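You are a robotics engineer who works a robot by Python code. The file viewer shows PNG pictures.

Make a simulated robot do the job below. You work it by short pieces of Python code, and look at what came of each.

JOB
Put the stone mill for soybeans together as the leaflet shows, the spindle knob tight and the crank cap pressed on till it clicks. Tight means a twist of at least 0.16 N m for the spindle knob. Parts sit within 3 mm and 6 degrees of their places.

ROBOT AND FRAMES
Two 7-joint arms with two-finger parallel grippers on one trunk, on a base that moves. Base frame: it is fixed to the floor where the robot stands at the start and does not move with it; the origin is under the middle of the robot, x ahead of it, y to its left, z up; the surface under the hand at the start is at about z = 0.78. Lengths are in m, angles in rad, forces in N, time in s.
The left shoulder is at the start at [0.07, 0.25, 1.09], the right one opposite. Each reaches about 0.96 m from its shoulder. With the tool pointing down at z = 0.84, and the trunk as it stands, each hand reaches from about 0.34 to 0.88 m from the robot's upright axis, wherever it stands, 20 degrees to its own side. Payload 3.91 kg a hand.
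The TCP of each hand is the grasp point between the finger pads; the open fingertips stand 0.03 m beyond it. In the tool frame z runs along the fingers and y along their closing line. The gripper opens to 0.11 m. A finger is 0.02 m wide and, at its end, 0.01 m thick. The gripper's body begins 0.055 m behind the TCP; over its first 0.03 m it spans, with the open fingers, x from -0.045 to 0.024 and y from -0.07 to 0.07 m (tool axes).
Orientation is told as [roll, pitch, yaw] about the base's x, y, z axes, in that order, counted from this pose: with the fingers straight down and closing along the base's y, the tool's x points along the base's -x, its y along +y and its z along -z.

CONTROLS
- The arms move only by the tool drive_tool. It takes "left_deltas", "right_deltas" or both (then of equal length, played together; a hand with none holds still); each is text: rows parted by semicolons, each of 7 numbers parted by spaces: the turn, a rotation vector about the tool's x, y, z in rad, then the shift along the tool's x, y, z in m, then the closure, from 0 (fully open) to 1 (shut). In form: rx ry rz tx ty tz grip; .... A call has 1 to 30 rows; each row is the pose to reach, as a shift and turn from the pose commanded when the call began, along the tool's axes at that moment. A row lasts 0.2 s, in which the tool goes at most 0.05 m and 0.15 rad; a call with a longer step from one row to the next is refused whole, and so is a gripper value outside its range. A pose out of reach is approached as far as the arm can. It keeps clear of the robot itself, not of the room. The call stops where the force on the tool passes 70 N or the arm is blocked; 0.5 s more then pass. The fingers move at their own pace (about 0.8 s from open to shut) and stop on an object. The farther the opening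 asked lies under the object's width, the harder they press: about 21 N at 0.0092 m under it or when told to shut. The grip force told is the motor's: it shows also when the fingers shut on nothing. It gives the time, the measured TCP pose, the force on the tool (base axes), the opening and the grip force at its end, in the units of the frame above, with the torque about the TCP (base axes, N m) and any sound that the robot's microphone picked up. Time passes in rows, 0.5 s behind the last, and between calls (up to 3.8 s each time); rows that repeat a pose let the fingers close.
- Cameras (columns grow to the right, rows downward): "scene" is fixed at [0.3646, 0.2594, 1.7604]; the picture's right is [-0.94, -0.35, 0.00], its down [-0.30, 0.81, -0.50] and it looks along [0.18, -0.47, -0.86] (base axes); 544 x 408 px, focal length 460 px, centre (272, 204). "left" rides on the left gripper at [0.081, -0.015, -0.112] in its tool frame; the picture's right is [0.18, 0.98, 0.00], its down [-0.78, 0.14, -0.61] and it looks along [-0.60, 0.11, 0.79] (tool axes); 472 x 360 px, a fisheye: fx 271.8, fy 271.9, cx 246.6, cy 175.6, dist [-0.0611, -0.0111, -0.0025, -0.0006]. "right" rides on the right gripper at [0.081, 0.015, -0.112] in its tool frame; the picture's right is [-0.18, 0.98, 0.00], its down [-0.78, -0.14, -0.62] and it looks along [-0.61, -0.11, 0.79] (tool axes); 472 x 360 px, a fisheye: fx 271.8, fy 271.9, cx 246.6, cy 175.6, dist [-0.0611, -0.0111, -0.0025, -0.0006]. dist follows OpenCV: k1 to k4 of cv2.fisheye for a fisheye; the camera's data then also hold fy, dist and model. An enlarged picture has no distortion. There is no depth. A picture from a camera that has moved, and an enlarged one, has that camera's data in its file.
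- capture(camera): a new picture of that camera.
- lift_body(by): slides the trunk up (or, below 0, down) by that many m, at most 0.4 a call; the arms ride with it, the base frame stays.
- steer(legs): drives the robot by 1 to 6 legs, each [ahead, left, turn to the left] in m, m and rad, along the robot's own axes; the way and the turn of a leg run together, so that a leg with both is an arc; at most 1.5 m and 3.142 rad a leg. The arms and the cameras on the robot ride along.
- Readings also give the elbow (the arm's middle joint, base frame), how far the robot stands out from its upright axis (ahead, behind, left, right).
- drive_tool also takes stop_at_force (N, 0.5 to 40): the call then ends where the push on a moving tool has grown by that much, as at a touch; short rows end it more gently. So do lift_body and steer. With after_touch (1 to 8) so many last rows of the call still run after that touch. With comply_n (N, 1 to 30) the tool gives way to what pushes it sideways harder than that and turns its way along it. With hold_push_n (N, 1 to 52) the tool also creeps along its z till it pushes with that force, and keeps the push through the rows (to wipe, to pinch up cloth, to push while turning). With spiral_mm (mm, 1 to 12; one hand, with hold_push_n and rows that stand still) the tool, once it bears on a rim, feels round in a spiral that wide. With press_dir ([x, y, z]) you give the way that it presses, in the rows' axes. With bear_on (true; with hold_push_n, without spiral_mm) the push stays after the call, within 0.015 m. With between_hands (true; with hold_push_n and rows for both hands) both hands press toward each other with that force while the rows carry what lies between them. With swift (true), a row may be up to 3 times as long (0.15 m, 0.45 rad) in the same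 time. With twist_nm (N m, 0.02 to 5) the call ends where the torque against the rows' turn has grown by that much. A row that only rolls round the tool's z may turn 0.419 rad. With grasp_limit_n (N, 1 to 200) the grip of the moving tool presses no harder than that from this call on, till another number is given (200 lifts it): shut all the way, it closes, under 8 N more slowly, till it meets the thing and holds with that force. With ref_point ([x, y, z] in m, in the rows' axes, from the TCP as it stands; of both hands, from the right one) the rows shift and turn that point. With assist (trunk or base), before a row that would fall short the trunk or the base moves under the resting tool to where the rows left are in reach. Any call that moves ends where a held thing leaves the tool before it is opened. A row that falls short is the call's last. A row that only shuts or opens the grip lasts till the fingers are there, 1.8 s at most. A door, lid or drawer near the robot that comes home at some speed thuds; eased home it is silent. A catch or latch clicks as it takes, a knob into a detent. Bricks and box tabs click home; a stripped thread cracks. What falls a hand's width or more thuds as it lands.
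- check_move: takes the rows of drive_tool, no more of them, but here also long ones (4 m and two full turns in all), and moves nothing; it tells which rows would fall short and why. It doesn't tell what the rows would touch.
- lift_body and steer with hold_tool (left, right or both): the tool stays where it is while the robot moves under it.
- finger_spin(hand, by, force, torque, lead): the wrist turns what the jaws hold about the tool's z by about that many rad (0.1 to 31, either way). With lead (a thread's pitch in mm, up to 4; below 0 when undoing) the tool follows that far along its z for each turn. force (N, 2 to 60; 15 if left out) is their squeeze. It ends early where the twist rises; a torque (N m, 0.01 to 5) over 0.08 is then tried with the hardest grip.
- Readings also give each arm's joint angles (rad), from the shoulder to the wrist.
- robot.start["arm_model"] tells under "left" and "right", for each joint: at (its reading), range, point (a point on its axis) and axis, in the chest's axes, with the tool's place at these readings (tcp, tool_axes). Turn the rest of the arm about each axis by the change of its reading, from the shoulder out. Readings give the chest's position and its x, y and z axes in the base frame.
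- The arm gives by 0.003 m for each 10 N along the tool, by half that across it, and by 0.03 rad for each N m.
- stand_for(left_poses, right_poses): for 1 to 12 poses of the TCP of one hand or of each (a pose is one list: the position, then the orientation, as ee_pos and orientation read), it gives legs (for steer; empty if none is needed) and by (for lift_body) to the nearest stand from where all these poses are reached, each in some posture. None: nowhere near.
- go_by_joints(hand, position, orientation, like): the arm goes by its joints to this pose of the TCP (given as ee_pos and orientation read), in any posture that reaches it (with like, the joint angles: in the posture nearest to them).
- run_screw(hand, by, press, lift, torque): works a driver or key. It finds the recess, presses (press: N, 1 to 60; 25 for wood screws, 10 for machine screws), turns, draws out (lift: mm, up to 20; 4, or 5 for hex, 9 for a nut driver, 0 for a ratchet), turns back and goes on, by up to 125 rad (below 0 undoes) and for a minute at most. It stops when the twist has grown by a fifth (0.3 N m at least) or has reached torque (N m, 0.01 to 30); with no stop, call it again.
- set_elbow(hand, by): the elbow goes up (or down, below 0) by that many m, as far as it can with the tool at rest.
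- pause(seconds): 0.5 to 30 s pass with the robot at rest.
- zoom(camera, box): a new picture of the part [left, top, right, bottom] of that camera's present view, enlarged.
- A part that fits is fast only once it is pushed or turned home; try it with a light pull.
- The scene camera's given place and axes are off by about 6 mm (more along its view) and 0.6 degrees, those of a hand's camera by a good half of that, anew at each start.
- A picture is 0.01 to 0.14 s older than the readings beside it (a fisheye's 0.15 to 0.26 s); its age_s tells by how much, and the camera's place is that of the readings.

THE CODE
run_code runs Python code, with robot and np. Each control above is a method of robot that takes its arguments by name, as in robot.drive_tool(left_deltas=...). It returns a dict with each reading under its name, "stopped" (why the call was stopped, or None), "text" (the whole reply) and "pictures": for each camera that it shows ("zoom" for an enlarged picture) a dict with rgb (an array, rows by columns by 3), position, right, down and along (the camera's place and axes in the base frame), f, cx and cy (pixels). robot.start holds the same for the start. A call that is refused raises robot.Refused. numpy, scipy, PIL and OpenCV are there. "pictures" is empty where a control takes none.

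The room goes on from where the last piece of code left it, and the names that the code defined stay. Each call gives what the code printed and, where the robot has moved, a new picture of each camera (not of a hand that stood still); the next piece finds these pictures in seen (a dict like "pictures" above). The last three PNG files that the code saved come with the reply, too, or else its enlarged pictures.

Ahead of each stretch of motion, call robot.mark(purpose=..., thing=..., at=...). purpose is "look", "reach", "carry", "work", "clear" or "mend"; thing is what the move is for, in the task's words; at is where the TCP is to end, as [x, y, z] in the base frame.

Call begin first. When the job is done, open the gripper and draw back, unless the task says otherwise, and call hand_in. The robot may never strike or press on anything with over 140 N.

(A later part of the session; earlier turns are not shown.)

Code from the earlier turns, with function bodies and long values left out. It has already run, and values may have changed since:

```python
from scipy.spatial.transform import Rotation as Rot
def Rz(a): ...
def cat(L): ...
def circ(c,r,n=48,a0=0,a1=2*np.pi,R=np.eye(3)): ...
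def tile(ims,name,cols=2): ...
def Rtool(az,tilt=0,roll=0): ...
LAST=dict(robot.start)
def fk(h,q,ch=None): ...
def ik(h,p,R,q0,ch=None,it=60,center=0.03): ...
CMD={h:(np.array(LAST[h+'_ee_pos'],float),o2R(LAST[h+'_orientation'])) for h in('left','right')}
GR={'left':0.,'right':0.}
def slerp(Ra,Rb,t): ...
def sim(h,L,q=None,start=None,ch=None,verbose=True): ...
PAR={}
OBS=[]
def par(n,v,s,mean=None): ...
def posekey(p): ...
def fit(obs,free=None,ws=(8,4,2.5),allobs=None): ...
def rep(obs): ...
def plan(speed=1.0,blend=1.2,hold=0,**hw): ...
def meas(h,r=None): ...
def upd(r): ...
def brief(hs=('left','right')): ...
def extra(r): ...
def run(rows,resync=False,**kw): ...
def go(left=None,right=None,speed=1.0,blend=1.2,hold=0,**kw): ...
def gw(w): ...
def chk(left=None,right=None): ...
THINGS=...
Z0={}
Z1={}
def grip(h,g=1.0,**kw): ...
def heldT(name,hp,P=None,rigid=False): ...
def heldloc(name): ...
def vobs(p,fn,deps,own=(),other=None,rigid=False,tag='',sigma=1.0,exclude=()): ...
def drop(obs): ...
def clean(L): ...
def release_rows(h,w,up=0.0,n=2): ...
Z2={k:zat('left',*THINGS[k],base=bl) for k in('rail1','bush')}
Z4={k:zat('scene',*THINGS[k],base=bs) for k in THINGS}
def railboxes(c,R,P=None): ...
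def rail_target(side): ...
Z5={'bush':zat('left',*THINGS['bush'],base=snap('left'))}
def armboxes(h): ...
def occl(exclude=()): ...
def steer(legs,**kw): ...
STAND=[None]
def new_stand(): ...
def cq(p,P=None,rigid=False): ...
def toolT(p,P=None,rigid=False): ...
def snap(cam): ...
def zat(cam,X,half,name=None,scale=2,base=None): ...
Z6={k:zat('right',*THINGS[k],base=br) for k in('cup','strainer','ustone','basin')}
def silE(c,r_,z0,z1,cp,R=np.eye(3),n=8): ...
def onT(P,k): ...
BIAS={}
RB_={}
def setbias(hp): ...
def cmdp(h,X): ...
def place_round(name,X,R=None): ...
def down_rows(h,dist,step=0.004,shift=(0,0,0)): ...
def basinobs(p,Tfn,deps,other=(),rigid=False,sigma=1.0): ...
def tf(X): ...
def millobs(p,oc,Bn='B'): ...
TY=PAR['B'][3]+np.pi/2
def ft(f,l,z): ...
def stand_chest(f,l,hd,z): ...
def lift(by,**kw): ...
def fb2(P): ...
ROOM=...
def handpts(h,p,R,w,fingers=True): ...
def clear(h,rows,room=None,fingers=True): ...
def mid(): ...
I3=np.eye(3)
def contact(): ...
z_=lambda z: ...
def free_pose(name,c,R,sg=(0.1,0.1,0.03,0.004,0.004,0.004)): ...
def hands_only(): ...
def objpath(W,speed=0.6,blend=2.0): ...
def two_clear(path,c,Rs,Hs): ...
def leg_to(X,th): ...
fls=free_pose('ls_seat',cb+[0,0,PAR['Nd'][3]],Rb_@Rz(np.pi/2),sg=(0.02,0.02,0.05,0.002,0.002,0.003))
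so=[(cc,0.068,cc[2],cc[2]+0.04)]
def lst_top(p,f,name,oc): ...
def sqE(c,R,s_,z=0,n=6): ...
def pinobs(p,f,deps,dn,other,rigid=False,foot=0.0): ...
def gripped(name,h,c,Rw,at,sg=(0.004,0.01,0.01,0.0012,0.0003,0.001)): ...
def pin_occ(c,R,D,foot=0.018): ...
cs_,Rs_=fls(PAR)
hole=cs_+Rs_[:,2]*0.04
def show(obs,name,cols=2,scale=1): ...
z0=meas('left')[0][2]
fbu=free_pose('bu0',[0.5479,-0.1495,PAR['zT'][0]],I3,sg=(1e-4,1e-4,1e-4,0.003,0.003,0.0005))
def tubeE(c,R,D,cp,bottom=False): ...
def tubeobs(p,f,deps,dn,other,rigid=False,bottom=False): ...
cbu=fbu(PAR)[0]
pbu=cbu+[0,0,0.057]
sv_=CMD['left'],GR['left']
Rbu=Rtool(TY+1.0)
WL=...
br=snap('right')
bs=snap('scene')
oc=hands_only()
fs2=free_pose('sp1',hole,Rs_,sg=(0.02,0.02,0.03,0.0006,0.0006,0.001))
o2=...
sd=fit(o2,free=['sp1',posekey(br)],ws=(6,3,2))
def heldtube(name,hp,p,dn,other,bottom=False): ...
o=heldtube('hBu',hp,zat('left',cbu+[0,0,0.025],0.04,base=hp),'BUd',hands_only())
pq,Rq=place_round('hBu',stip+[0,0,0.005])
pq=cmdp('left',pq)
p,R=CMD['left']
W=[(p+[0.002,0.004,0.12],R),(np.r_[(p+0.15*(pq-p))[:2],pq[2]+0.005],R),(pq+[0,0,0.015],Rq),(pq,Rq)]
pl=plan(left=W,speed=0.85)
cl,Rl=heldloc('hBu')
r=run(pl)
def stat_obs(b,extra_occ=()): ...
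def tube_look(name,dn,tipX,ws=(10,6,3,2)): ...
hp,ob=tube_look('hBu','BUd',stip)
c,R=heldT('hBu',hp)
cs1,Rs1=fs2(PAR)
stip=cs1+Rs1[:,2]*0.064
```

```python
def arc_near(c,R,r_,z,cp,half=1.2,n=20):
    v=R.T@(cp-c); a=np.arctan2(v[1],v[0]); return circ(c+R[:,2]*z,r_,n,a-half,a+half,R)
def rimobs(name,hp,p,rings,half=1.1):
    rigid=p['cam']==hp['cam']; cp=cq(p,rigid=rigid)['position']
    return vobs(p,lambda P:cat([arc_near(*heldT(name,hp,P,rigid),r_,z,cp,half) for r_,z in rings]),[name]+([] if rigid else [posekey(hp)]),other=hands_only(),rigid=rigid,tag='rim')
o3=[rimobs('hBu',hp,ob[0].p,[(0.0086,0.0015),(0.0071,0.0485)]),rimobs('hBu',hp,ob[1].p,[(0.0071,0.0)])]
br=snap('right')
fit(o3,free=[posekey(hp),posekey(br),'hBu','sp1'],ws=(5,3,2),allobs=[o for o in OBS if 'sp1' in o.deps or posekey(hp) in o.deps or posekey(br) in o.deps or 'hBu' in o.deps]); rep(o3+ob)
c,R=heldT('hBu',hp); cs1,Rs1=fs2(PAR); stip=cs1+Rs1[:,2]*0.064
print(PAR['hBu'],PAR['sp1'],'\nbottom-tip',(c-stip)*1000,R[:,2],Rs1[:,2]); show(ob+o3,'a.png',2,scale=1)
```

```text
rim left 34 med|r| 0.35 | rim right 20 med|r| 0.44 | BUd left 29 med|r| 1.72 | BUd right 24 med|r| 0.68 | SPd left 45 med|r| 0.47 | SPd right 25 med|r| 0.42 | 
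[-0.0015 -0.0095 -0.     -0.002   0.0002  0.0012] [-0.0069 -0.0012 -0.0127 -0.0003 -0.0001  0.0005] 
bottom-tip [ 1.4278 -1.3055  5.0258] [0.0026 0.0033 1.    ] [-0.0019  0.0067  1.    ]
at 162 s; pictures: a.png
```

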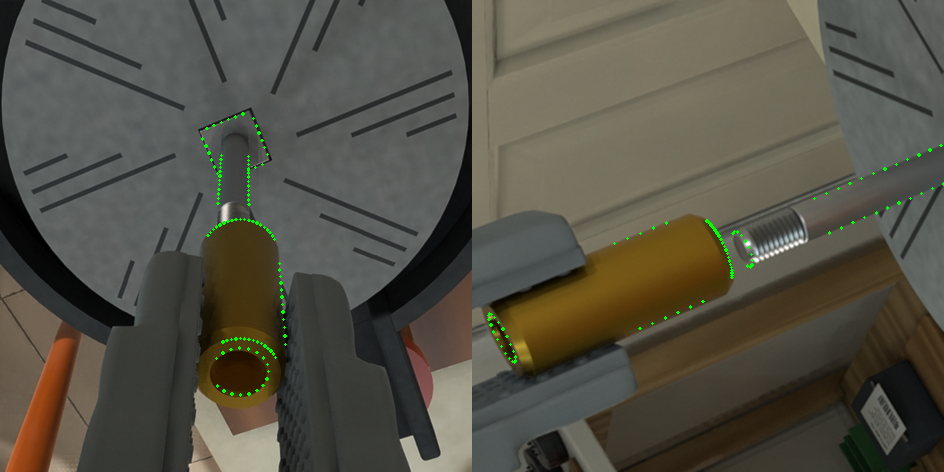

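```python
p,R=CMD['left']; p=p+[-0.0017,0.001,0]; ax=Rs1[:,2]
rows=[(p-[0,0,0.002],R,1.0),(p-[0,0,0.003],R,1.0)]+[(p-ax*z,R,1.0) for z in np.arange(0.008,0.0735,0.005)]
z0=meas('left')[0][2]
robot.mark(purpose='work',thing='bush',at=list(map(float,p-ax*0.069)))
r=run({'left':rows},stop_at_force=9); print('sank',z0-meas('left')[0][2])
tile([zat('left',hole+[0,0,0.02],0.04),zat('right',hole+[0,0,0.03],0.045)],'a.png')
```

```text
>> left joints allow a turn about the tool's z of: [5.236, -0.698]
left t 165.9 pos [ 0.4503 -0.2787  1.0255] err mm [0.1 0.8 4.2] rot [ 0.003 -0.004  0.001] F [0.5, 0.2, 6.0] T [0.0, 0.03, 0.0] w 0.0161 20.9 q [ 1.5   0.31 -1.55  1.61 -1.65  1.58  2.33]
sank 0.0686
at 166 s; pictures: scene, left, a.png
```

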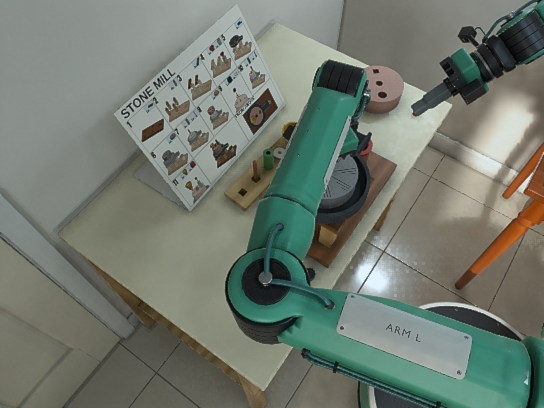

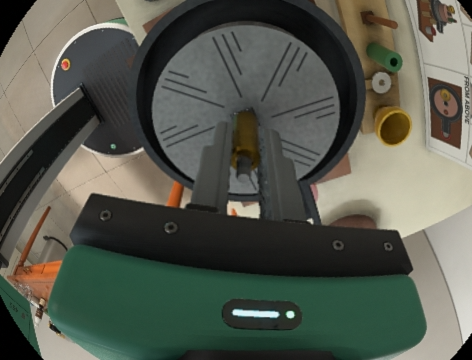

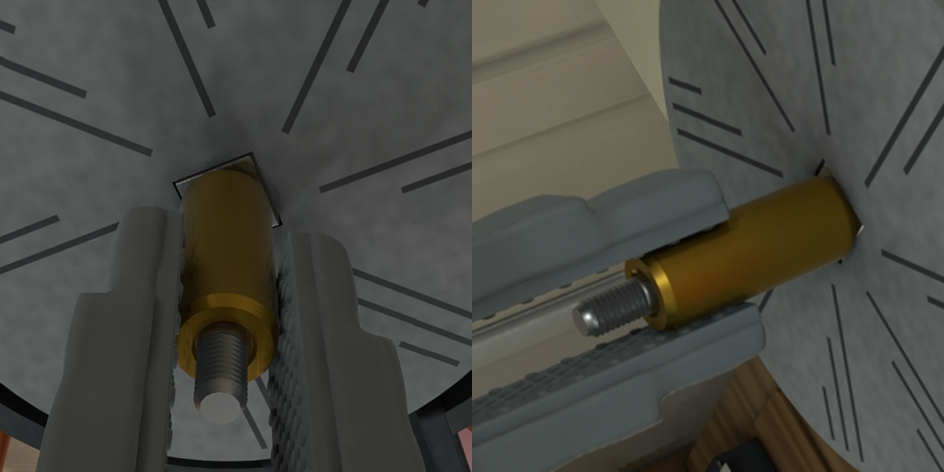

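```python
a_,b_,c_=PAR['pt_us_c'],PAR['pt_us_sq'],PAR['pt_us_f']; yaw=np.arctan2(*(b_-c_)[[1,0]])
# Ud: R,H,centre hole r,feed hole dist,feed r,square dist,square size
par('Ud',[0.068,a_[2]-PAR['zT'][0],0.0093,np.linalg.norm((c_-a_)[:2]),0.0125,np.linalg.norm((b_-a_)[:2]),0.0157],0.003); par('ust',[*a_[:2],yaw],0.05)
def ustE(c,R,P,holes=True,bottom=True):
    D=P['Ud']; t=c+R[:,2]*D[1]; L=[circ(t,D[0],60,R=R)]
    if bottom: L.append(circ(c,D[0],60,R=R))
    if holes: L+=[circ(t,D[2],20,R=R),circ(t-R[:,0]*D[3],D[4],24,R=R),sqE(t+R[:,0]*D[5],R,D[6])]
    return cat(L)
fu=lambda P:(onT(P,'ust'),Rz(P['ust'][2]))
def ustobs(p,f,deps,other=(),rigid=False,**kw):
    c,R=f(PAR); return vobs(p,lambda P:ustE(*f(P),P,**kw),deps+['Ud'],own=[(c,PAR['Ud'][0]-0.0003,c[2]+0.0005,c[2]+PAR['Ud'][1]-0.0005)],other=other,rigid=rigid,tag='ust')
ob=clean([ustobs(p,fu,['ust','zT']) for p in(Z4['ustone'],Z6['ustone'],Z0['ustone','right'],zat('scene',THINGS['ustone'][0],0.085))])
sd=fit(ob,free=['ust','Ud'],ws=(8,5,3,2)); rep(ob); print(PAR['ust'],PAR['Ud'],tf(onT(PAR,'ust')),'turn needed',PAR['B'][3]-PAR['ust'][2]); show(ob[:2],'a.png',2)
def v_poses(c,az,Rs,hlow,w=0.06,gap=0.0,toe_=0.035):
    """vertical tools, open fingers cupping the stone; az = direction from the stone to the left hand"""
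    out={}; D=0.0097+np.sqrt(Rs**2-(w/2+0.001)**2)+gap
    for hn,a in(('left',az),('right',az+np.pi)):
        e=np.array([np.cos(a),np.sin(a),0]); R=Rtool(a)@Rot.from_rotvec([0,-toe_,0]).as_matrix()
        mid_=c+e*D+[0,0,hlow+0.015]; out[hn]=(mid_-R[:,2]*0.0165,R)
    return out
cu=onT(PAR,'ust'); turn=PAR['B'][3]-PAR['ust'][2]
def try2(st,seq,q0=None):
    ch=stand_chest(*st); print(st); out={}
    for hn in('left','right'):
        q=np.array(LAST[hn+'_joint angles']) if q0 is None else q0[hn]
        for P_ in seq:
            p0,R0_=fk(hn,q,ch)[:2]; q=sim(hn,[P_[hn]],q,(p0,R0_),ch,verbose=False); q,e=ik(hn,*P_[hn],q,ch)
            print('  ',hn,np.round(q,2),'err %.3f'%e,'elbow',tf(fk(hn,q,ch)[2][3]).round(2))
        out[hn]=q
    return out
for az0 in(1.25,):
    U1=v_poses(cu,TY+az0,0.068,0.012); U2=v_poses(hole+[0,0,0.075],TY+az0+turn,0.068,0.012)
    for st in[(-0.52,0.0,-0.45,1.25),(-0.50,-0.05,-0.5,1.22),(-0.48,0.03,-0.6,1.22)]: try2(st,[U1,U2])
print(tf([*LAST['robot x, y, heading'][:2],0]),LAST['robot x, y, heading'][2]-TY)
```

```text
ust scene 157 med|r| 0.19 | ust right 146 med|r| 0.36 | ust right 153 med|r| 0.37 | ust scene 135 med|r| 0.22 | 
[ 0.4135 -0.7038 -1.1226] [0.068  0.0479 0.0097 0.0429 0.0124 0.046  0.0167] [ 0.0699 -0.4202  0.7793] turn needed -0.6981649569658654
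(-0.52, 0.0, -0.45, 1.25)
   left [ 1.23 -0.09 -1.63  0.67 -1.75  1.27  2.49] err 0.000 elbow [-0.04 -0.02  1.12]
   left [ 1.73  1.04 -1.7   2.02 -1.46  1.53  1.98] err 0.000 elbow [-0.01  0.4   1.28]
   right [ 1.21  0.4  -1.54  0.98  1.39 -1.28 -1.1 ] err 0.000 elbow [-0.31 -0.53  1.12]
   right [ 1.72 -0.05 -1.65  1.68  1.69 -1.44  0.72] err 0.000 elbow [-0.19 -0.39  1.31]
(-0.5, -0.05, -0.5, 1.22)
   left [ 1.17  0.2  -1.47  1.14 -1.92  1.4   2.7 ] err 0.000 elbow [0.03 0.01 1.07]
   left [ 1.8   1.26 -1.67  2.16 -1.42  1.62  1.95] err 0.000 elbow [-0.02  0.4   1.25]
   right [ 1.25  0.37 -1.59  1.16  1.38 -1.31 -0.94] err 0.000 elbow [-0.3  -0.59  1.1 ]
   right [ 1.79 -0.21 -1.61  1.62  1.76 -1.45  0.77] err 0.000 elbow [-0.18 -0.39  1.31]
(-0.48, 0.03, -0.6, 1.22)
   left [ 1.19  0.13 -1.46  1.01 -1.91  1.39  2.73] err 0.000 elbow [0.04 0.02 1.07]
   left [ 1.82  1.2  -1.7   2.2  -1.4   1.59  2.15] err 0.000 elbow [0.06 0.41 1.26]
   right [ 1.26  0.3  -1.57  0.96  1.41 -1.32 -1.17] err 0.000 elbow [-0.31 -0.5   1.1 ]
   right [ 1.8  -0.1  -1.62  1.74  1.77 -1.43  0.67] err 0.000 elbow [-0.21 -0.38  1.31]
[-0.5794  0.0125  0.    ] -0.02506584652770616
at 166 s; pictures: a.png
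```

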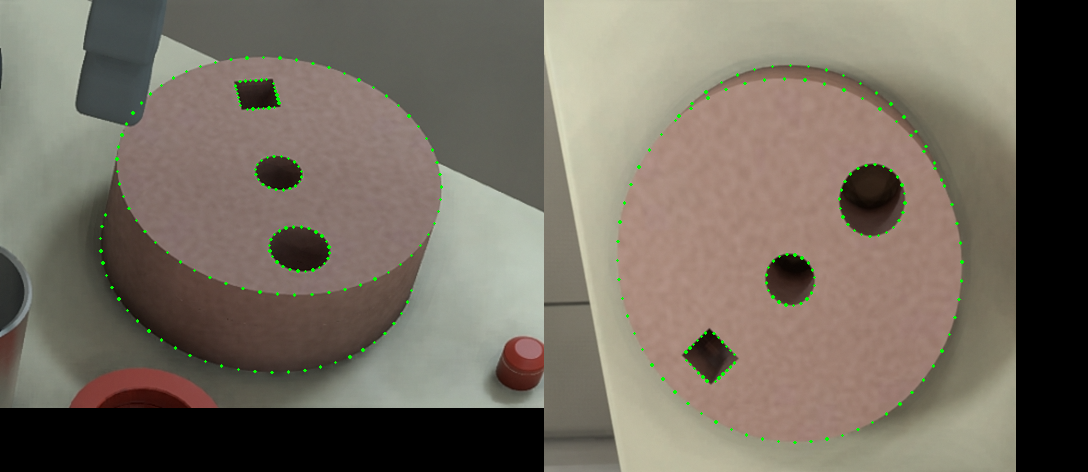

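```python
for az0 in(1.2,1.0):
    U1=v_poses(cu,TY+az0,0.068,0.012,w=0.045); U2=v_poses(hole+[0,0,0.075],TY+az0+turn,0.068,0.012,w=0.045); print('az',az0)
    qq=try2((-0.47,-0.06,-0.45,1.31),[U1]); try2((-0.47,-0.06,-0.45,1.31),[U2],qq); try2((-0.50,-0.03,-0.15,1.31),[U2],qq)
```

```text
az 1.2
(-0.47, -0.06, -0.45, 1.31)
   left [ 1.05  0.1  -1.51  1.02 -2.    1.29  2.61] err 0.000 elbow [0.02 0.   1.11]
   right [ 1.07  0.46 -1.54  1.21  1.24 -1.22 -0.86] err 0.000 elbow [-0.29 -0.6   1.14]
(-0.47, -0.06, -0.45, 1.31)
   left [ 1.47  1.22 -1.56  2.21 -1.62  1.51  1.94] err 0.000 elbow [0.   0.4  1.29]
   right [ 1.59 -0.17 -1.68  1.75  1.54 -1.44  0.98] err 0.000 elbow [-0.13 -0.4   1.32]
(-0.5, -0.03, -0.15, 1.31)
   left [ 1.6   0.67 -1.7   1.85 -1.55  1.45  1.83] err 0.000 elbow [-0.04  0.39  1.32]
   right [ 1.61  0.2  -1.71  1.94  1.53 -1.42  1.08] err 0.000 elbow [-0.09 -0.41  1.33]
az 1.0
(-0.47, -0.06, -0.45, 1.31)
   left [ 1.13  0.07 -1.64  0.94 -1.86  1.22  2.38] err 0.000 elbow [ 0.03 -0.01  1.14]
   right [ 1.06  0.49 -1.54  1.28  1.21 -1.22 -0.61] err 0.000 elbow [-0.3  -0.6   1.14]
(-0.47, -0.06, -0.45, 1.31)
   left [ 1.5   1.18 -1.59  2.18 -1.61  1.51  1.75] err 0.000 elbow [0.01 0.39 1.3 ]
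   right [ 1.59 -0.21 -1.68  1.74  1.54 -1.45  1.2 ] err 0.000 elbow [-0.12 -0.39  1.32]
(-0.5, -0.03, -0.15, 1.31)
   left [ 1.6   0.63 -1.71  1.81 -1.54  1.45  1.63] err 0.000 elbow [-0.03  0.38  1.32]
   right [ 1.62  0.17 -1.71  1.93  1.53 -1.42  1.31] err 0.000 elbow [-0.08 -0.39  1.33]
at 166 s; pictures: none, as the robot has not moved
```

```python
robot.mark(purpose='clear',thing='bush',at=list(map(float,CMD['left'][0]+[0,0,0.07])))
run({'left':release_rows('left',0.045,0.003)})
r=lift(0.07)
print(tf(LAST['right_elbow']),tf(LAST['left_elbow']))
U1=v_poses(cu,TY+1.1,0.068,0.012,w=0.045)
robot.mark(purpose='reach',thing='upper stone',at=list(map(float,U1['right'][0])))
r=steer([leg_to(ft(-0.47,-0.06,0),TY-0.45)]); new_stand(); print(tf([*LAST['robot x, y, heading'][:2],0]),tf(meas('left')[0]),tf(meas('right')[0]),tf(LAST['right_elbow']),tf(LAST['left_elbow']))
```

```text
>> left joints allow a turn about the tool's z of: [5.236, -0.698]
left t 166.8 pos [ 0.4498 -0.2789  1.0255] err mm [-0.4  0.6  1.2] rot [ 0.004 -0.003  0.001] F [0.1, -0.1, -0.8] T [0.0, 0.0, -0.02] w 0.0451 0.1 q [ 1.5   0.31 -1.55  1.61 -1.65  1.58  2.33]
chest [-0.1014, -0.1276, 1.3131] [-0.751, 0.189] None
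left t 168.3 pos [ 0.4506 -0.2804  1.0936] err mm [0. 0. 0.] rot [0. 0. 0.] F [0.3, 0.1, -0.1] T [0.01, 0.0, 0.02] w 0.0451 0.1 q [ 1.5   0.31 -1.55  1.61 -1.64  1.58  2.33]
right t 168.3 pos [ 0.3001 -0.419   1.16  ] err mm [0. 0. 0.] rot [0. 0. 0.] F [-0.2, 0.3, -0.3] T [-0.03, -0.01, 0.01] w 0.0 16.0 q [ 2.02  1.18 -2.2   2.42  1.06 -0.46 -0.99]
[-0.3709 -0.605   1.3746] [-0.1146  0.3536  1.2881]
base [-0.0178, -0.223, -0.696] chest [-0.017, -0.226, 1.3126] None
left t 170.5 pos [ 0.4232 -0.595   1.0942] err mm [0. 0. 0.] rot [0. 0. 0.] F [-0.7, 0.2, -0.1] T [-0.01, 0.0, 0.01] w 0.0451 0.1 q [ 1.5   0.31 -1.55  1.61 -1.64  1.58  2.33]
right t 170.5 pos [ 0.2293 -0.6577  1.1606] err mm [0. 0. 0.] rot [0. 0. 0.] F [0.6, 0.0, 1.2] T [-0.03, -0.01, -0.02] w 0.0 16.2 q [ 2.02  1.18 -2.2   2.42  1.06 -0.47 -0.99]
[-0.4669 -0.061   0.    ] [ 0.0524 -0.3123  1.0942] [-0.12   -0.421   1.1606] [-0.536  -0.7074  1.3758] [0.0972 0.0574 1.2887]
at 171 s; pictures: scene, right, left
```

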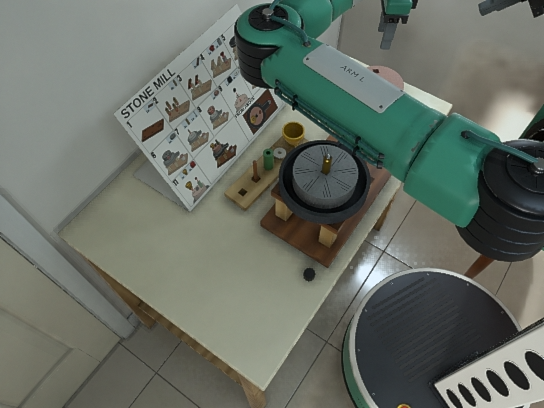

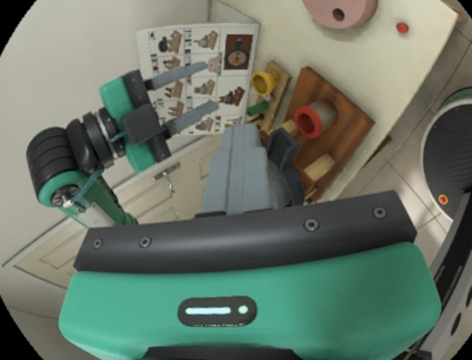

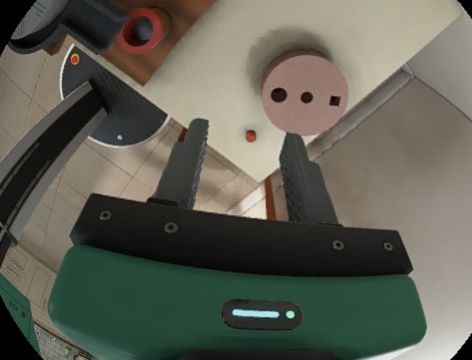

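```python
br=snap('right'); bl=snap('left'); bs=snap('scene'); oc=hands_only()
ob=clean([ustobs(zat(b['cam'],cu+[0,0,0.03],0.09,base=b),fu,['ust','zT'],oc) for b in(bl,br)]+millobs(zat('right',ft(0,-0.16,0.81),0.12,base=br),occl())+millobs(zat('left',ft(0,-0.18,0.81),0.1,base=bl),occl()))
sd=fit(ob,free=[STAND[0],posekey(br),posekey(bl)],ws=(16,8,4,2)); rep(ob); print(PAR[STAND[0]],sd[STAND[0]])
Z8={'cap':zat('left',*THINGS['cap'],base=bl),'capR':zat('right',*THINGS['cap'],base=br)}
setbias(br); setbias(bl); print(BIAS)
del ROOM['spindle']; ROOM['bush']=(ft(0,0,0),0.009,0.96,1.03); ROOM['cup']=(PAR['cup2'],0.033,0.79,0.875); ROOM['cap']=(np.array([0.293,-0.677]),0.01,0.78,0.797); ROOM['ustone']=(cu,0.068,0.78,0.8272)
azu=TY+1.1; Ug=v_poses(cu,azu,0.068,0.012,w=0.045,gap=0.009,toe_=0.038); Wp={}
for hn in Ug:
    p,R=Ug[hn]; Wp[hn]=[(cmdp(hn,p+[0,0,0.13]),R,gw(0.045)),(cmdp(hn,p+[0,0,0.05]),R)]
chk(left=Wp['left']+[Ug['left']],right=Wp['right']+[Ug['right']]); pl=plan(**Wp)
for hn in pl: clear(hn,pl[hn]); clear(hn,[(cmdp(hn,Ug[hn][0]),Ug[hn][1],gw(0.045))])
from scipy.spatial import cKDTree
print('hand to hand',min(cKDTree(handpts('left',a[0],a[1],0.045)).query(handpts('right',b[0],b[1],0.045))[0].min() for a,b in zip(pl['left'],pl['right'])))
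```

```text
ust left 148 med|r| 0.12 | ust right 107 med|r| 0.08 | B right 28 med|r| 0.79 | B left 20 med|r| 0.21 | 
[ 0.0011  0.0001  0.0011 -0.0009 -0.0014 -0.0004] [0.001  0.0013 0.0009 0.0006 0.0005 0.0005]
{'right': array([-0.0015, -0.0003,  0.    ]), 'left': array([-0.0003,  0.001 , -0.0013])}
left 9 rows: right 9 rows: every row is in reach
left 13 rows; clearance {'table': (0.062, 12), 'ustone': (0.017, 12)}
left 1 rows; clearance {'table': (0.012, 0), 'ustone': (0.008, 0)}
right 13 rows; clearance {'table': (0.062, 12), 'ustone': (0.017, 12)}
right 1 rows; clearance {'table': (0.012, 0), 'cap': (0.064, 0), 'ustone': (0.008, 0)}
hand to hand 0.07820810041184931
at 171 s; pictures: scene, 597_zoom.png, 598_zoom.png, 599_zoom.png
```

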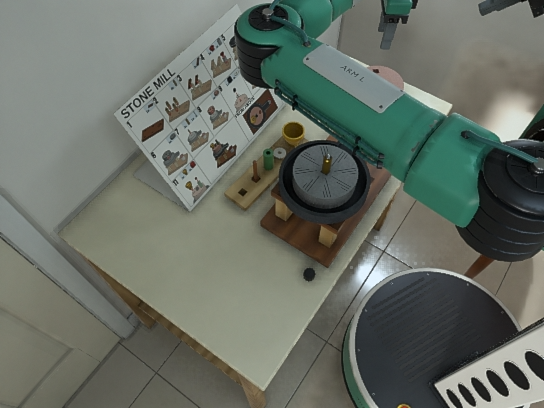

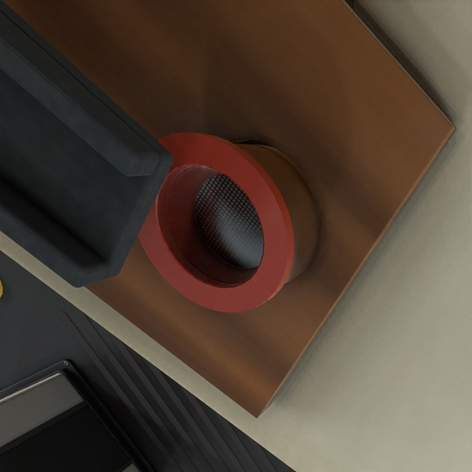

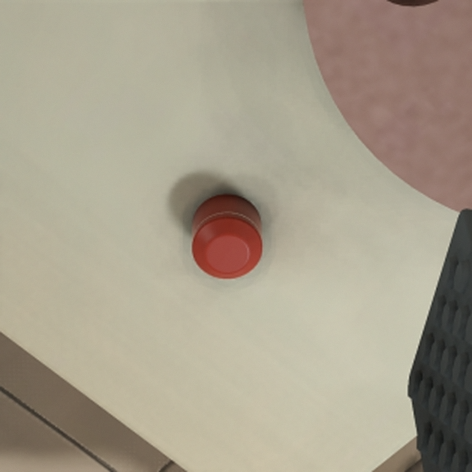

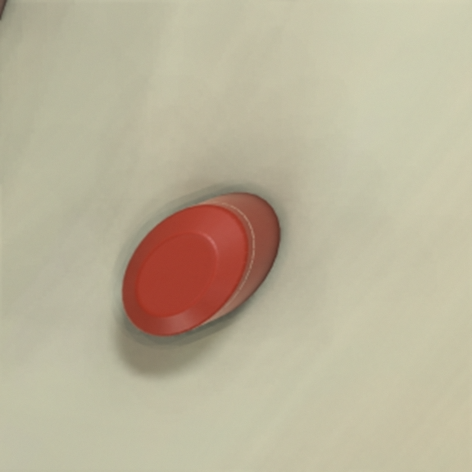

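```python
r=run(pl); print('elbows',tf(LAST['left_elbow']),tf(LAST['right_elbow']))
br=snap('right'); bl=snap('left'); oc=hands_only()
ob=clean([ustobs(zat(b['cam'],cu+[0,0,0.03],0.09,base=b),fu,['ust','zT'],oc) for b in(bl,br)])
sd=fit(ob,free=[STAND[0],posekey(br),posekey(bl)],ws=(10,5,2),allobs=[o for o in OBS if STAND[0] in o.deps]); rep(ob); setbias(br); setbias(bl); print(BIAS,[Rot.from_matrix(v).as_rotvec() for v in RB_.values()]); show(ob,'a.png')
```

```text
>> left joints allow a turn about the tool's z of: [5.585, -0.524] / right joints allow a turn about the tool's z of: [3.665, -2.269]
left t 174.2 pos [ 0.47   -0.6401  0.8733] err mm [ 1.3  2.3 -0.8] rot [-0.001 -0.002 -0.   ] F [0.5, 0.8, 0.6] T [0.0, 0.0, 0.01] w 0.0451 0.0 q [ 1.21  0.18 -1.64  1.16 -1.84  1.27  2.58]
right t 174.2 pos [ 0.3608 -0.764   0.8727] err mm [ 0.6  2.  -0.1] rot [0.002 0.004 0.002] F [-0.7, 0.4, -0.6] T [0.02, -0.01, 0.01] w 0.0445 0.0 q [ 1.52  0.44 -2.18  1.37  1.69 -0.91 -0.65]
elbows [0.0599 0.0183 1.1688] [-0.2501 -0.6158  1.281 ]
ust left 25 med|r| 0.23 | ust right 51 med|r| 0.21 | 
{'right': array([0.0006, 0.0023, 0.0004]), 'left': array([ 0.0003,  0.003 , -0.0022])} [array([0.0047, 0.0023, 0.0026]), array([ 0.0013, -0.0029,  0.0022])]
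at 174 s; pictures: scene, right, left, a.png
```

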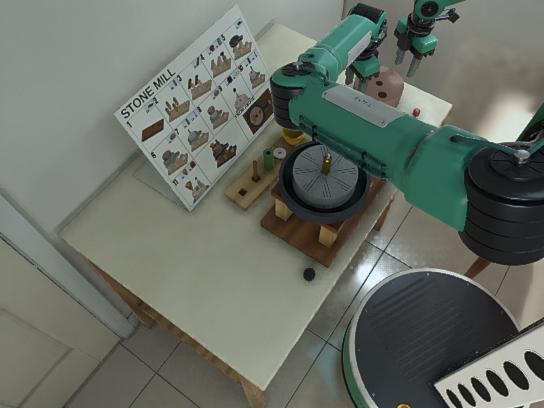

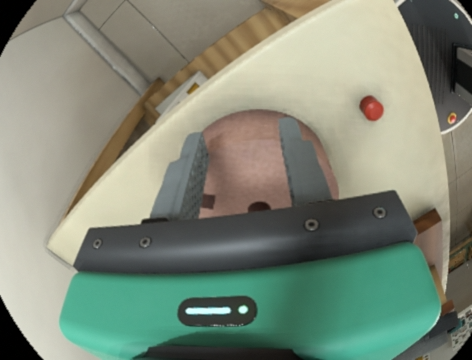

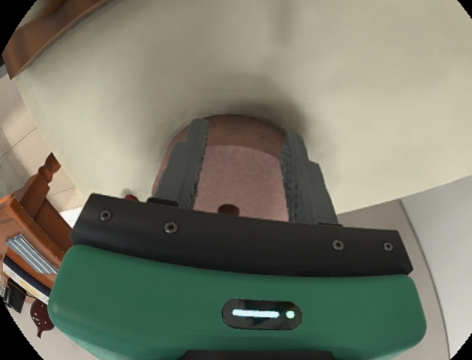

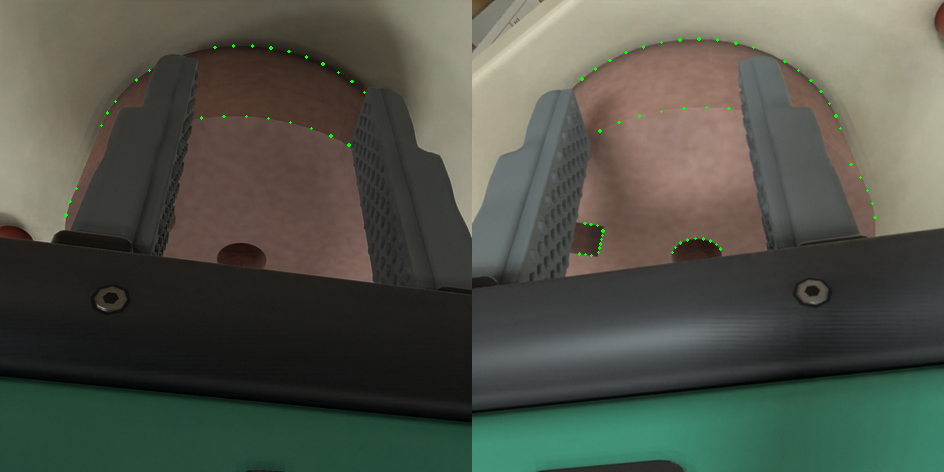

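```python
U0=v_poses(cu,azu,0.068,0.012,w=0.045,gap=0.004,toe_=0.038); Wp={}
for hn in Ug:
    R=RB_[hn].T@Ug[hn][1]; Wp[hn]=[(cmdp(hn,Ug[hn][0]+[0,0,0.015]),R),(cmdp(hn,U0[hn][0]),R)]
r=run(plan(speed=0.4,**Wp),stop_at_force=8); assert not r['stopped']; print('elbows',tf(LAST['left_elbow']))
def two(path,force=28,toe_=0.0,**kw):
    m=mid(); a={}; Rend={}
    for hn in('left','right'):
        Rc_=CMD[hn][1]; p,R=meas(hn); f_=p+R@[-0.01,0,0.02]; dT=Rot.from_rotvec(-toe_*R[:,1]).as_matrix(); e=f_+dT@(m-f_)-m; L=[]
        for s_,dR in path:
            L.append(' '.join('%.5f'%v for v in np.r_[Rc_.T@Rot.from_matrix(dR@dT).as_rotvec(),Rc_.T@(np.array(s_)+dR@e),GR[hn]]))
        a[hn+'_deltas']='; '.join(L); Rend[hn]=dR@dT@Rc_
    a['ref_point']=[float(v) for v in CMD['right'][1].T@(m-meas('right')[0])]
    if kw.pop('check',False): return print(robot.check_move(**a)['text'])
    if force: a.update(between_hands=True,hold_push_n=force)
    r=robot.drive_tool(**a,**kw); upd(r); extra(r)
    for hn in('left','right'): CMD[hn]=(meas(hn)[0],Rend[hn] if not r['stopped'] else meas(hn)[1])
    brief(); print('mid moved',mid()-m,'span',np.linalg.norm(meas('left')[0]-meas('right')[0]),'sum F',np.add(LAST['left_force'],LAST['right_force']),r['stopped']); contact(); return r
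robot.mark(purpose='work',thing='upper stone',at=list(map(float,meas('right')[0])))
r=two([z_(0)]*6,force=32)
```

```text
>> left joints allow a turn about the tool's z of: [5.411, -0.524] / right joints allow a turn about the tool's z of: [3.665, -2.269]
left t 176.7 pos [ 0.4676 -0.6459  0.8261] err mm [2.8 2.2 1.1] rot [ 0.001 -0.004  0.001] F [-0.4, 0.3, 0.3] T [0.02, 0.02, 0.04] w 0.0451 0.1 q [ 1.14  0.11 -1.66  1.02 -1.86  1.2   2.53]
right t 176.7 pos [ 0.3606 -0.7652  0.8225] err mm [-0.7 -0.3  0.1] rot [-0.     0.003  0.003] F [-0.8, -0.1, 0.2] T [0.0, 0.01, 0.01] w 0.0445 0.0 q [ 1.4   0.41 -2.13  1.27  1.62 -0.89 -0.67]
elbows [ 0.039  -0.001   1.1474]
>> left joints allow a turn about the tool's z of: [2.967, -0.524] / right joints allow a turn about the tool's z of: [2.618, -2.269]
left t 178.1 pos [ 0.463  -0.6505  0.8244] err mm [0. 0. 0.] rot [ 0.029 -0.021 -0.014] F [19.4, 28.0, 5.1] T [0.56, -0.16, -0.84] w 0.0458 1.6 q [ 1.14  0.08 -1.67  0.98 -1.86  1.23  2.51]
right t 178.1 pos [ 0.3659 -0.7611  0.8215] err mm [0. 0. 0.] rot [-0.022  0.025  0.015] F [-22.5, -22.1, 4.3] T [-0.38, 0.41, 0.5] w 0.0452 0.6 q [ 1.39  0.38 -2.13  1.24  1.61 -0.92 -0.66]
mid moved [ 0.0003 -0.0002 -0.0013] span 0.1472045515600656 sum F [-3.1  5.9  9.4] None
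  left F [-3.9 33.8  5.1] contact from TCP (h,z) mm [-23.7 -17.1] twist 0.249  right F [ -2.3 -31.5   4.3] contact from TCP (h,z) mm [-15.2 -19. ] twist 0.057
at 178 s; pictures: scene, right, left
```

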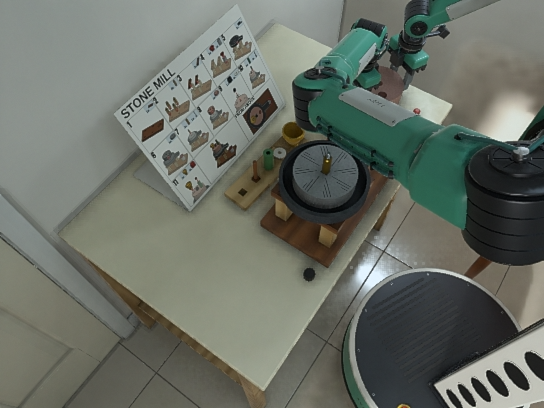

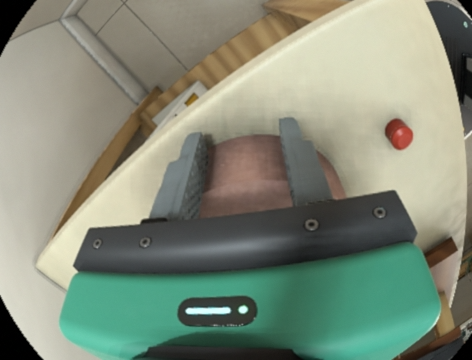

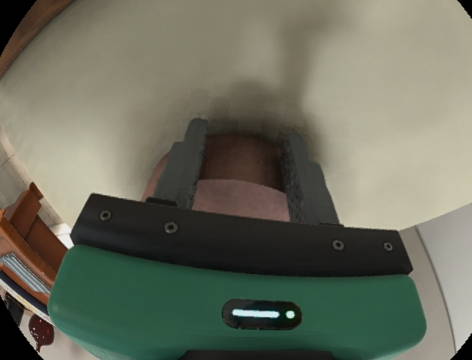

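```python
def two(path,force=28,toe_=0.0,yaw_={},**kw):
    m=mid(); a={}; Rend={}
    for hn in('left','right'):
        Rc_=CMD[hn][1]; p,R=meas(hn); f_=p+R@[-0.01,0,0.02]; dT=Rz(yaw_.get(hn,0))@Rot.from_rotvec(-toe_*R[:,1]).as_matrix(); e=f_+dT@(m-f_)-m; L=[]
        for s_,dR in path:
            L.append(' '.join('%.5f'%v for v in np.r_[Rc_.T@Rot.from_matrix(dR@dT).as_rotvec(),Rc_.T@(np.array(s_)+dR@e),GR[hn]]))
        a[hn+'_deltas']='; '.join(L); Rend[hn]=dR@dT@Rc_
    a['ref_point']=[float(v) for v in CMD['right'][1].T@(m-meas('right')[0])]
    if kw.pop('check',False): return print(robot.check_move(**a)['text'])
    if force: a.update(between_hands=True,hold_push_n=force)
    r=robot.drive_tool(**a,**kw); upd(r); extra(r)
    for hn in('left','right'): CMD[hn]=(meas(hn)[0],Rend[hn] if not r['stopped'] else meas(hn)[1])
    brief(); print('mid moved',mid()-m,'span',np.linalg.norm(meas('left')[0]-meas('right')[0]),'sum F',np.add(LAST['left_force'],LAST['right_force']),r['stopped']); contact(); return r
r=two([z_(0.001),z_(0.002),z_(0.002)],force=32,yaw_={'left':-0.028,'right':0.016})
```

```text
>> left joints allow a turn about the tool's z of: [2.967, -0.524] / right joints allow a turn about the tool's z of: [2.618, -2.269]
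left t 178.9 pos [ 0.4639 -0.6516  0.8243] err mm [0. 0. 0.] rot [ 0.03  -0.022  0.002] F [21.1, 24.0, 1.8] T [0.65, -0.2, -0.28] w 0.0461 2.3 q [ 1.14  0.08 -1.67  0.98 -1.86  1.23  2.5 ]
right t 178.9 pos [ 0.3659 -0.761   0.8214] err mm [0. 0. 0.] rot [-0.025  0.024 -0.003] F [-21.1, -23.6, -0.8] T [-0.33, 0.53, 0.17] w 0.0451 1.6 q [ 1.4   0.38 -2.13  1.25  1.6  -0.92 -0.65]
mid moved [ 0.0005 -0.0005 -0.0001] span 0.1469039482110675 sum F [0.  0.4 1. ] None
  left F [-0.3 32.   1.8] contact from TCP (h,z) mm [ -8.7 -19.9] twist 0.285  right F [  0.  -31.7  -0.8] contact from TCP (h,z) mm [ -5.4 -18.7] twist 0.175
at 179 s; pictures: scene
```

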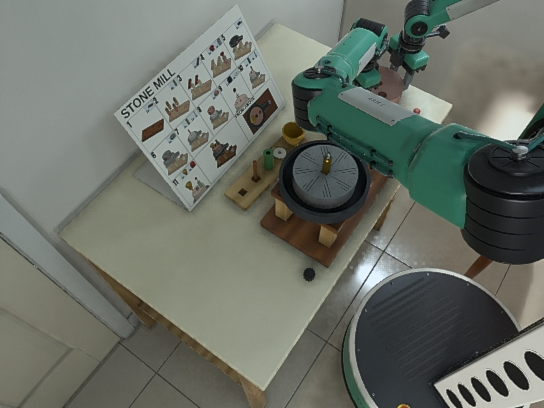

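```python
robot.mark(purpose='carry',thing='upper stone',at=list(map(float,v_poses(hole,azu+turn,0.068,0.012,w=0.045)['right'][0])))
m0=mid(); r=two([z_(0.002),z_(0.005),z_(0.009),z_(0.013),z_(0.015),z_(0.015)],force=32,yaw_={'left':-0.006,'right':0.004})
def ust_look(name,c,R,sg=(0.05,0.05,0.02,0.004,0.004,0.004),mill=False,ws=(12,8,4,2)):
    br=snap('right'); bl=snap('left'); bs=snap('scene'); oc=hands_only(); f=free_pose(name,c,R,sg); ob=[]; uo=[(c,0.068,c[2],c[2]+0.048)]
    for b in(br,bl,bs):
        p=zat(b['cam'],c+[0,0,0.02],0.09,base=b); ob.append(ustobs(p,f,[name],oc+(armboxes('left') if b is bs else [])))
        if mill:
            p=zat(b['cam'],hole,0.13,base=b); oc2=oc+uo+(armboxes('left') if b is bs else [])
            ob+=[lst_top(p,fls,'ls_seat',oc2),basinobs(p,fb2,['bas2','B','Bd'],other=oc2+so)]
    ob=clean(ob); fr=[posekey(br),posekey(bl)]+([STAND[0]] if mill else [])
    if mill: fit([o for o in ob if o.tag!='ust'],free=fr,ws=(10,5,2))
    sd=fit(ob,free=[name]+fr,ws=ws); rep(ob); drop(ob); print(PAR[name],sd[name]); return f,ob
f,ob=ust_look('us_a',cu+mid()-m0,Rz(PAR['ust'][2])); print(f(PAR)[0]-cu); show(ob,'a.png',3)
```

```text
>> left joints allow a turn about the tool's z of: [2.967, -0.524] / right joints allow a turn about the tool's z of: [2.618, -2.269]
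left t 180.4 pos [ 0.4631 -0.6502  0.835 ] err mm [0. 0. 0.] rot [ 0.029 -0.023  0.01 ] F [20.9, 24.3, -8.5] T [0.49, -0.31, -0.23] w 0.0461 3.4 q [ 1.16  0.09 -1.67  1.02 -1.87  1.24  2.52]
right t 180.4 pos [ 0.3671 -0.7615  0.8341] err mm [0. 0. 0.] rot [-0.023  0.03  -0.002] F [-20.4, -23.7, -8.1] T [-0.5, 0.29, 0.12] w 0.0456 1.3 q [ 1.41  0.39 -2.13  1.28  1.6  -0.94 -0.65]
mid moved [0.0002 0.0004 0.0117] span 0.14698469308060616 sum F [  0.5   0.6 -16.6] None
  left F [-0.  32.1 -8.5] contact from TCP (h,z) mm [ -7.2 -15.2] twist 0.085  right F [  0.  -31.3  -8.1] contact from TCP (h,z) mm [ -3.8 -15.6] twist -0.107
ust right 20 med|r| 0.37 | ust left 17 med|r| 0.14 | ust scene 9 med|r| 0.13 | 
[ 0.0041  0.0046 -0.      0.0002 -0.0023 -0.0028] [0.0046 0.0051 0.02   0.0004 0.0004 0.0004]
[ 0.0004 -0.0018  0.0089]
at 180 s; pictures: scene, right, left, a.png
```

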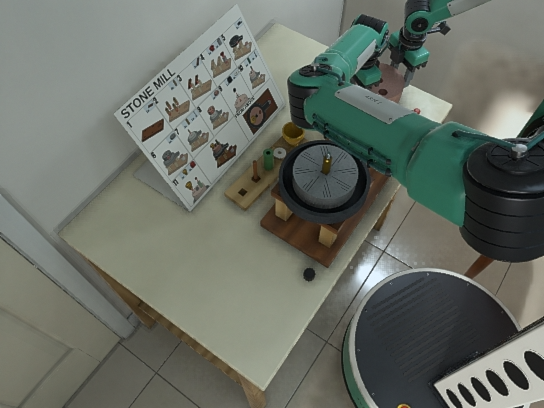

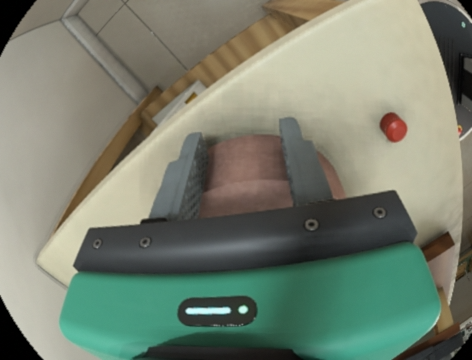

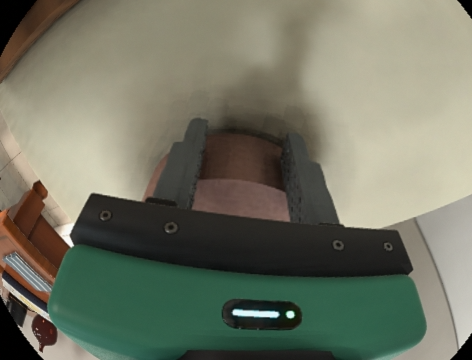

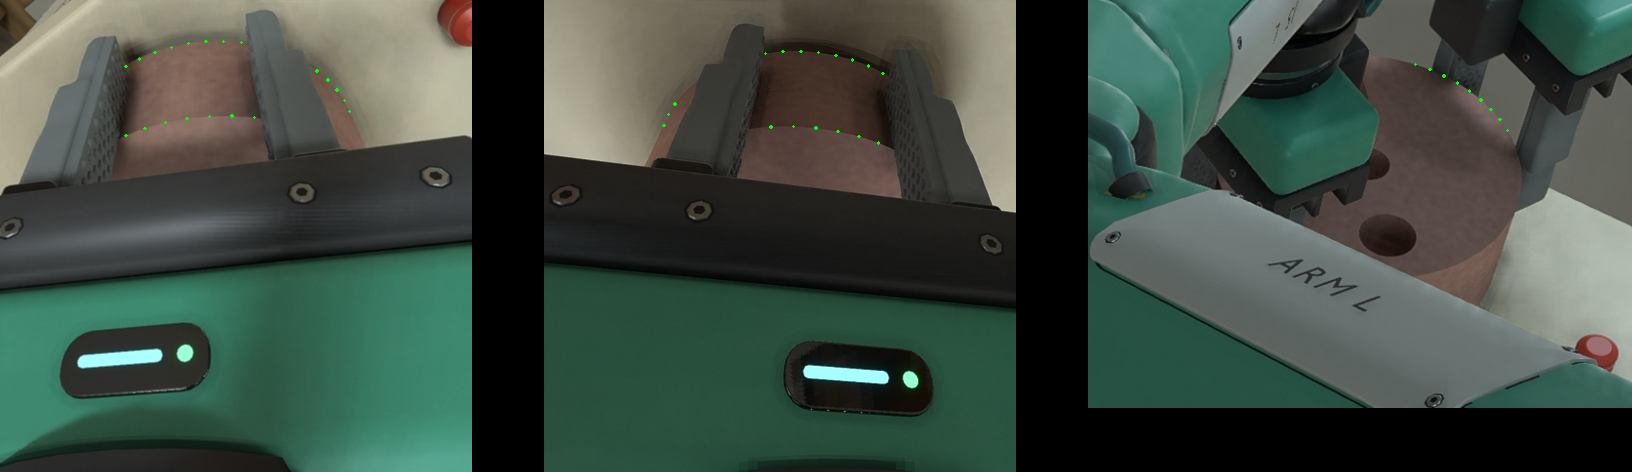

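```python
c,R=f(PAR); rx,ry,rh=LAST['robot x, y, heading']; rp=np.array([rx,ry,0]); tgt_stand=ft(-0.50,-0.03,0); th=TY-0.15
cs1,Rs1=fs2(PAR); axis_xy=(cs1+Rs1[:,2]*0.03)[:2]
rel2=Rz(th).T@(np.r_[axis_xy,1.05]-tgt_stand); c2=rp+Rz(rh)@rel2; a=turn-(th-rh); print(rel2,tf(c2),a)
off=c-mid(); shift=c2-Rz(a)@off-mid()
path=objpath([(np.array([0,0,0.10]),a*0.1),(shift*[0.35,0.35,0.95],a*0.5),(shift,a)],speed=0.7); print(len(path))
two(path,check=True); two(path+[(shift-[0,0,0.09],Rz(a))],check=True); del ROOM['ustone']; two_clear(path,c,0.068,0.048)
print(np.array([tf(c+s_) for s_,_ in path]).round(3).T)
```

```text
[0.4896 0.1044 1.05  ] [ 0.0198 -0.1779  1.05  ] -0.9942308034935715
15
every row is in reach
every row is in reach
left 15 rows; clearance {'table': (0.035, 0)}
right 15 rows; clearance {'table': (0.034, 0)}
[[ 0.071  0.071  0.071  0.069  0.067  0.064  0.06   0.057  0.053  0.047  0.041  0.034  0.027  0.021  0.019]
 [-0.422 -0.422 -0.421 -0.415 -0.403 -0.388 -0.372 -0.356 -0.336 -0.31  -0.28  -0.249 -0.217 -0.189 -0.179]
 [ 0.799  0.828  0.86   0.891  0.92   0.948  0.976  1.004  1.025  1.037  1.042  1.044  1.047  1.049  1.05 ]]
at 180 s; pictures: scene
```

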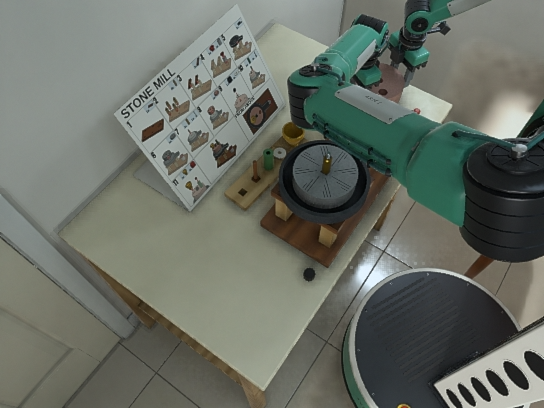

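```python
m0=mid(); r=two(path,force=32); assert not r['stopped']
f,ob=ust_look('us_b',mid()+Rz(a)@(c-m0),Rz(a)@R); cprev,Rprev=f(PAR); print(tf(cprev),Rprev[:,2])
ok=cprev[2]>1.043 and abs(np.add(LAST['left_force'],LAST['right_force'])[2]+16.6)<3
if ok:
    mprev=mid(); hprev=LAST['robot x, y, heading'][2]; Rc_prev={h:CMD[h][1] for h in('left','right')}
    r=steer([leg_to(tgt_stand,th)]); new_stand(); dth=LAST['robot x, y, heading'][2]-hprev; contact()
    for h in Rc_prev: CMD[h]=(CMD[h][0],Rz(dth)@Rc_prev[h])
    f,ob=ust_look('us_c',mid()+Rz(dth)@(cprev-mprev),Rz(dth)@Rprev,mill=True); c,R=f(PAR)
    print('stone - axis',(c-np.r_[axis_xy,hole[2]])*1000,R[:,2],'yaw',np.arctan2(R[1,0],R[0,0])-PAR['B'][3],PAR[STAND[0]]); show(ob,'a.png',3)
```

```text
>> left joints allow a turn about the tool's z of: [2.967, -1.222] / right joints allow a turn about the tool's z of: [2.269, -4.189]
left t 184.3 pos [ 0.4924 -0.4497  1.1011] err mm [0. 0. 0.] rot [-0.008 -0.038  0.037] F [32.0, -12.7, -11.1] T [-0.02, -0.94, 0.75] w 0.0476 4.9 q [ 1.47  0.7  -1.51  1.93 -1.64  1.59  1.78]
right t 184.3 pos [ 0.3464 -0.4323  1.0972] err mm [0. 0. 0.] rot [0.004 0.031 0.032] F [-32.0, 13.2, -6.5] T [-0.03, 0.49, 0.56] w 0.0476 6.6 q [ 1.79  0.12 -1.84  1.94  1.68 -1.27  1.18]
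mid moved [0.0043 0.2648 0.2646] span 0.14708490745144454 sum F [  0.    0.5 -17.6] None
  left F [  8.8  33.3 -11.1] contact from TCP (h,z) mm [ 19.9 -24.8] twist 0.091  right F [ -9.3 -33.3  -6.5] contact from TCP (h,z) mm [-14.  -12.5] twist -0.088
ust right 17 med|r| 0.24 | ust left 15 med|r| 0.10 | ust scene 71 med|r| 0.07 | 
[-0.0091 -0.0015  0.0179  0.0002  0.0007  0.0011] [0.0027 0.0025 0.0031 0.0001 0.0004 0.0004]
[ 0.0099 -0.1624  1.0539] [-0.0024  0.003   1.    ]
base [-0.0438, -0.1822, -0.403] chest [-0.0364, -0.1833, 1.3161] None
left t 188.3 pos [ 0.5127 -0.2516  1.1003] err mm [0. 0. 0.] rot [0. 0. 0.] F [34.7, -2.6, -11.5] T [0.25, -0.88, 0.68] w 0.0476 5.2 q [ 1.47  0.7  -1.51  1.93 -1.64  1.59  1.78]
right t 188.3 pos [ 0.3682 -0.2778  1.0981] err mm [0. 0. 0.] rot [0. 0. 0.] F [-33.0, 1.8, -4.9] T [-0.2, 0.37, 0.52] w 0.0476 7.0 q [ 1.79  0.12 -1.84  1.94  1.68 -1.27  1.18]
  left F [  8.7  33.7 -11.5] contact from TCP (h,z) mm [ 17.6 -23.6] twist 0.089  right F [ -7.7 -32.1  -4.9] contact from TCP (h,z) mm [-13.8 -10.9] twist -0.131
ust right 19 med|r| 0.42 | ltop right 16 med|r| 0.43 | basin right 106 med|r| 0.23 | ust left 17 med|r| 0.30 | ltop left 24 med|r| 0.21 | basin left 123 med|r| 0.14 | ust scene 116 med|r| 0.11 | ltop scene 25 med|r| 0.22 | basin scene 50 med|r| 0.17 | 
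[-0.0004 -0.0029  0.0008  0.0001 -0.0002 -0.0003] [0.0018 0.0024 0.0021 0.0001 0.0002 0.0002]
stone - axis [-9.648  16.0366 87.2371] [-0.006   0.0026  1.    ] yaw 0.015626603259651928 [-0.0021 -0.0001 -0.0008 -0.0006 -0.001  -0.0008]
at 188 s; pictures: scene, right, left, a.png
```

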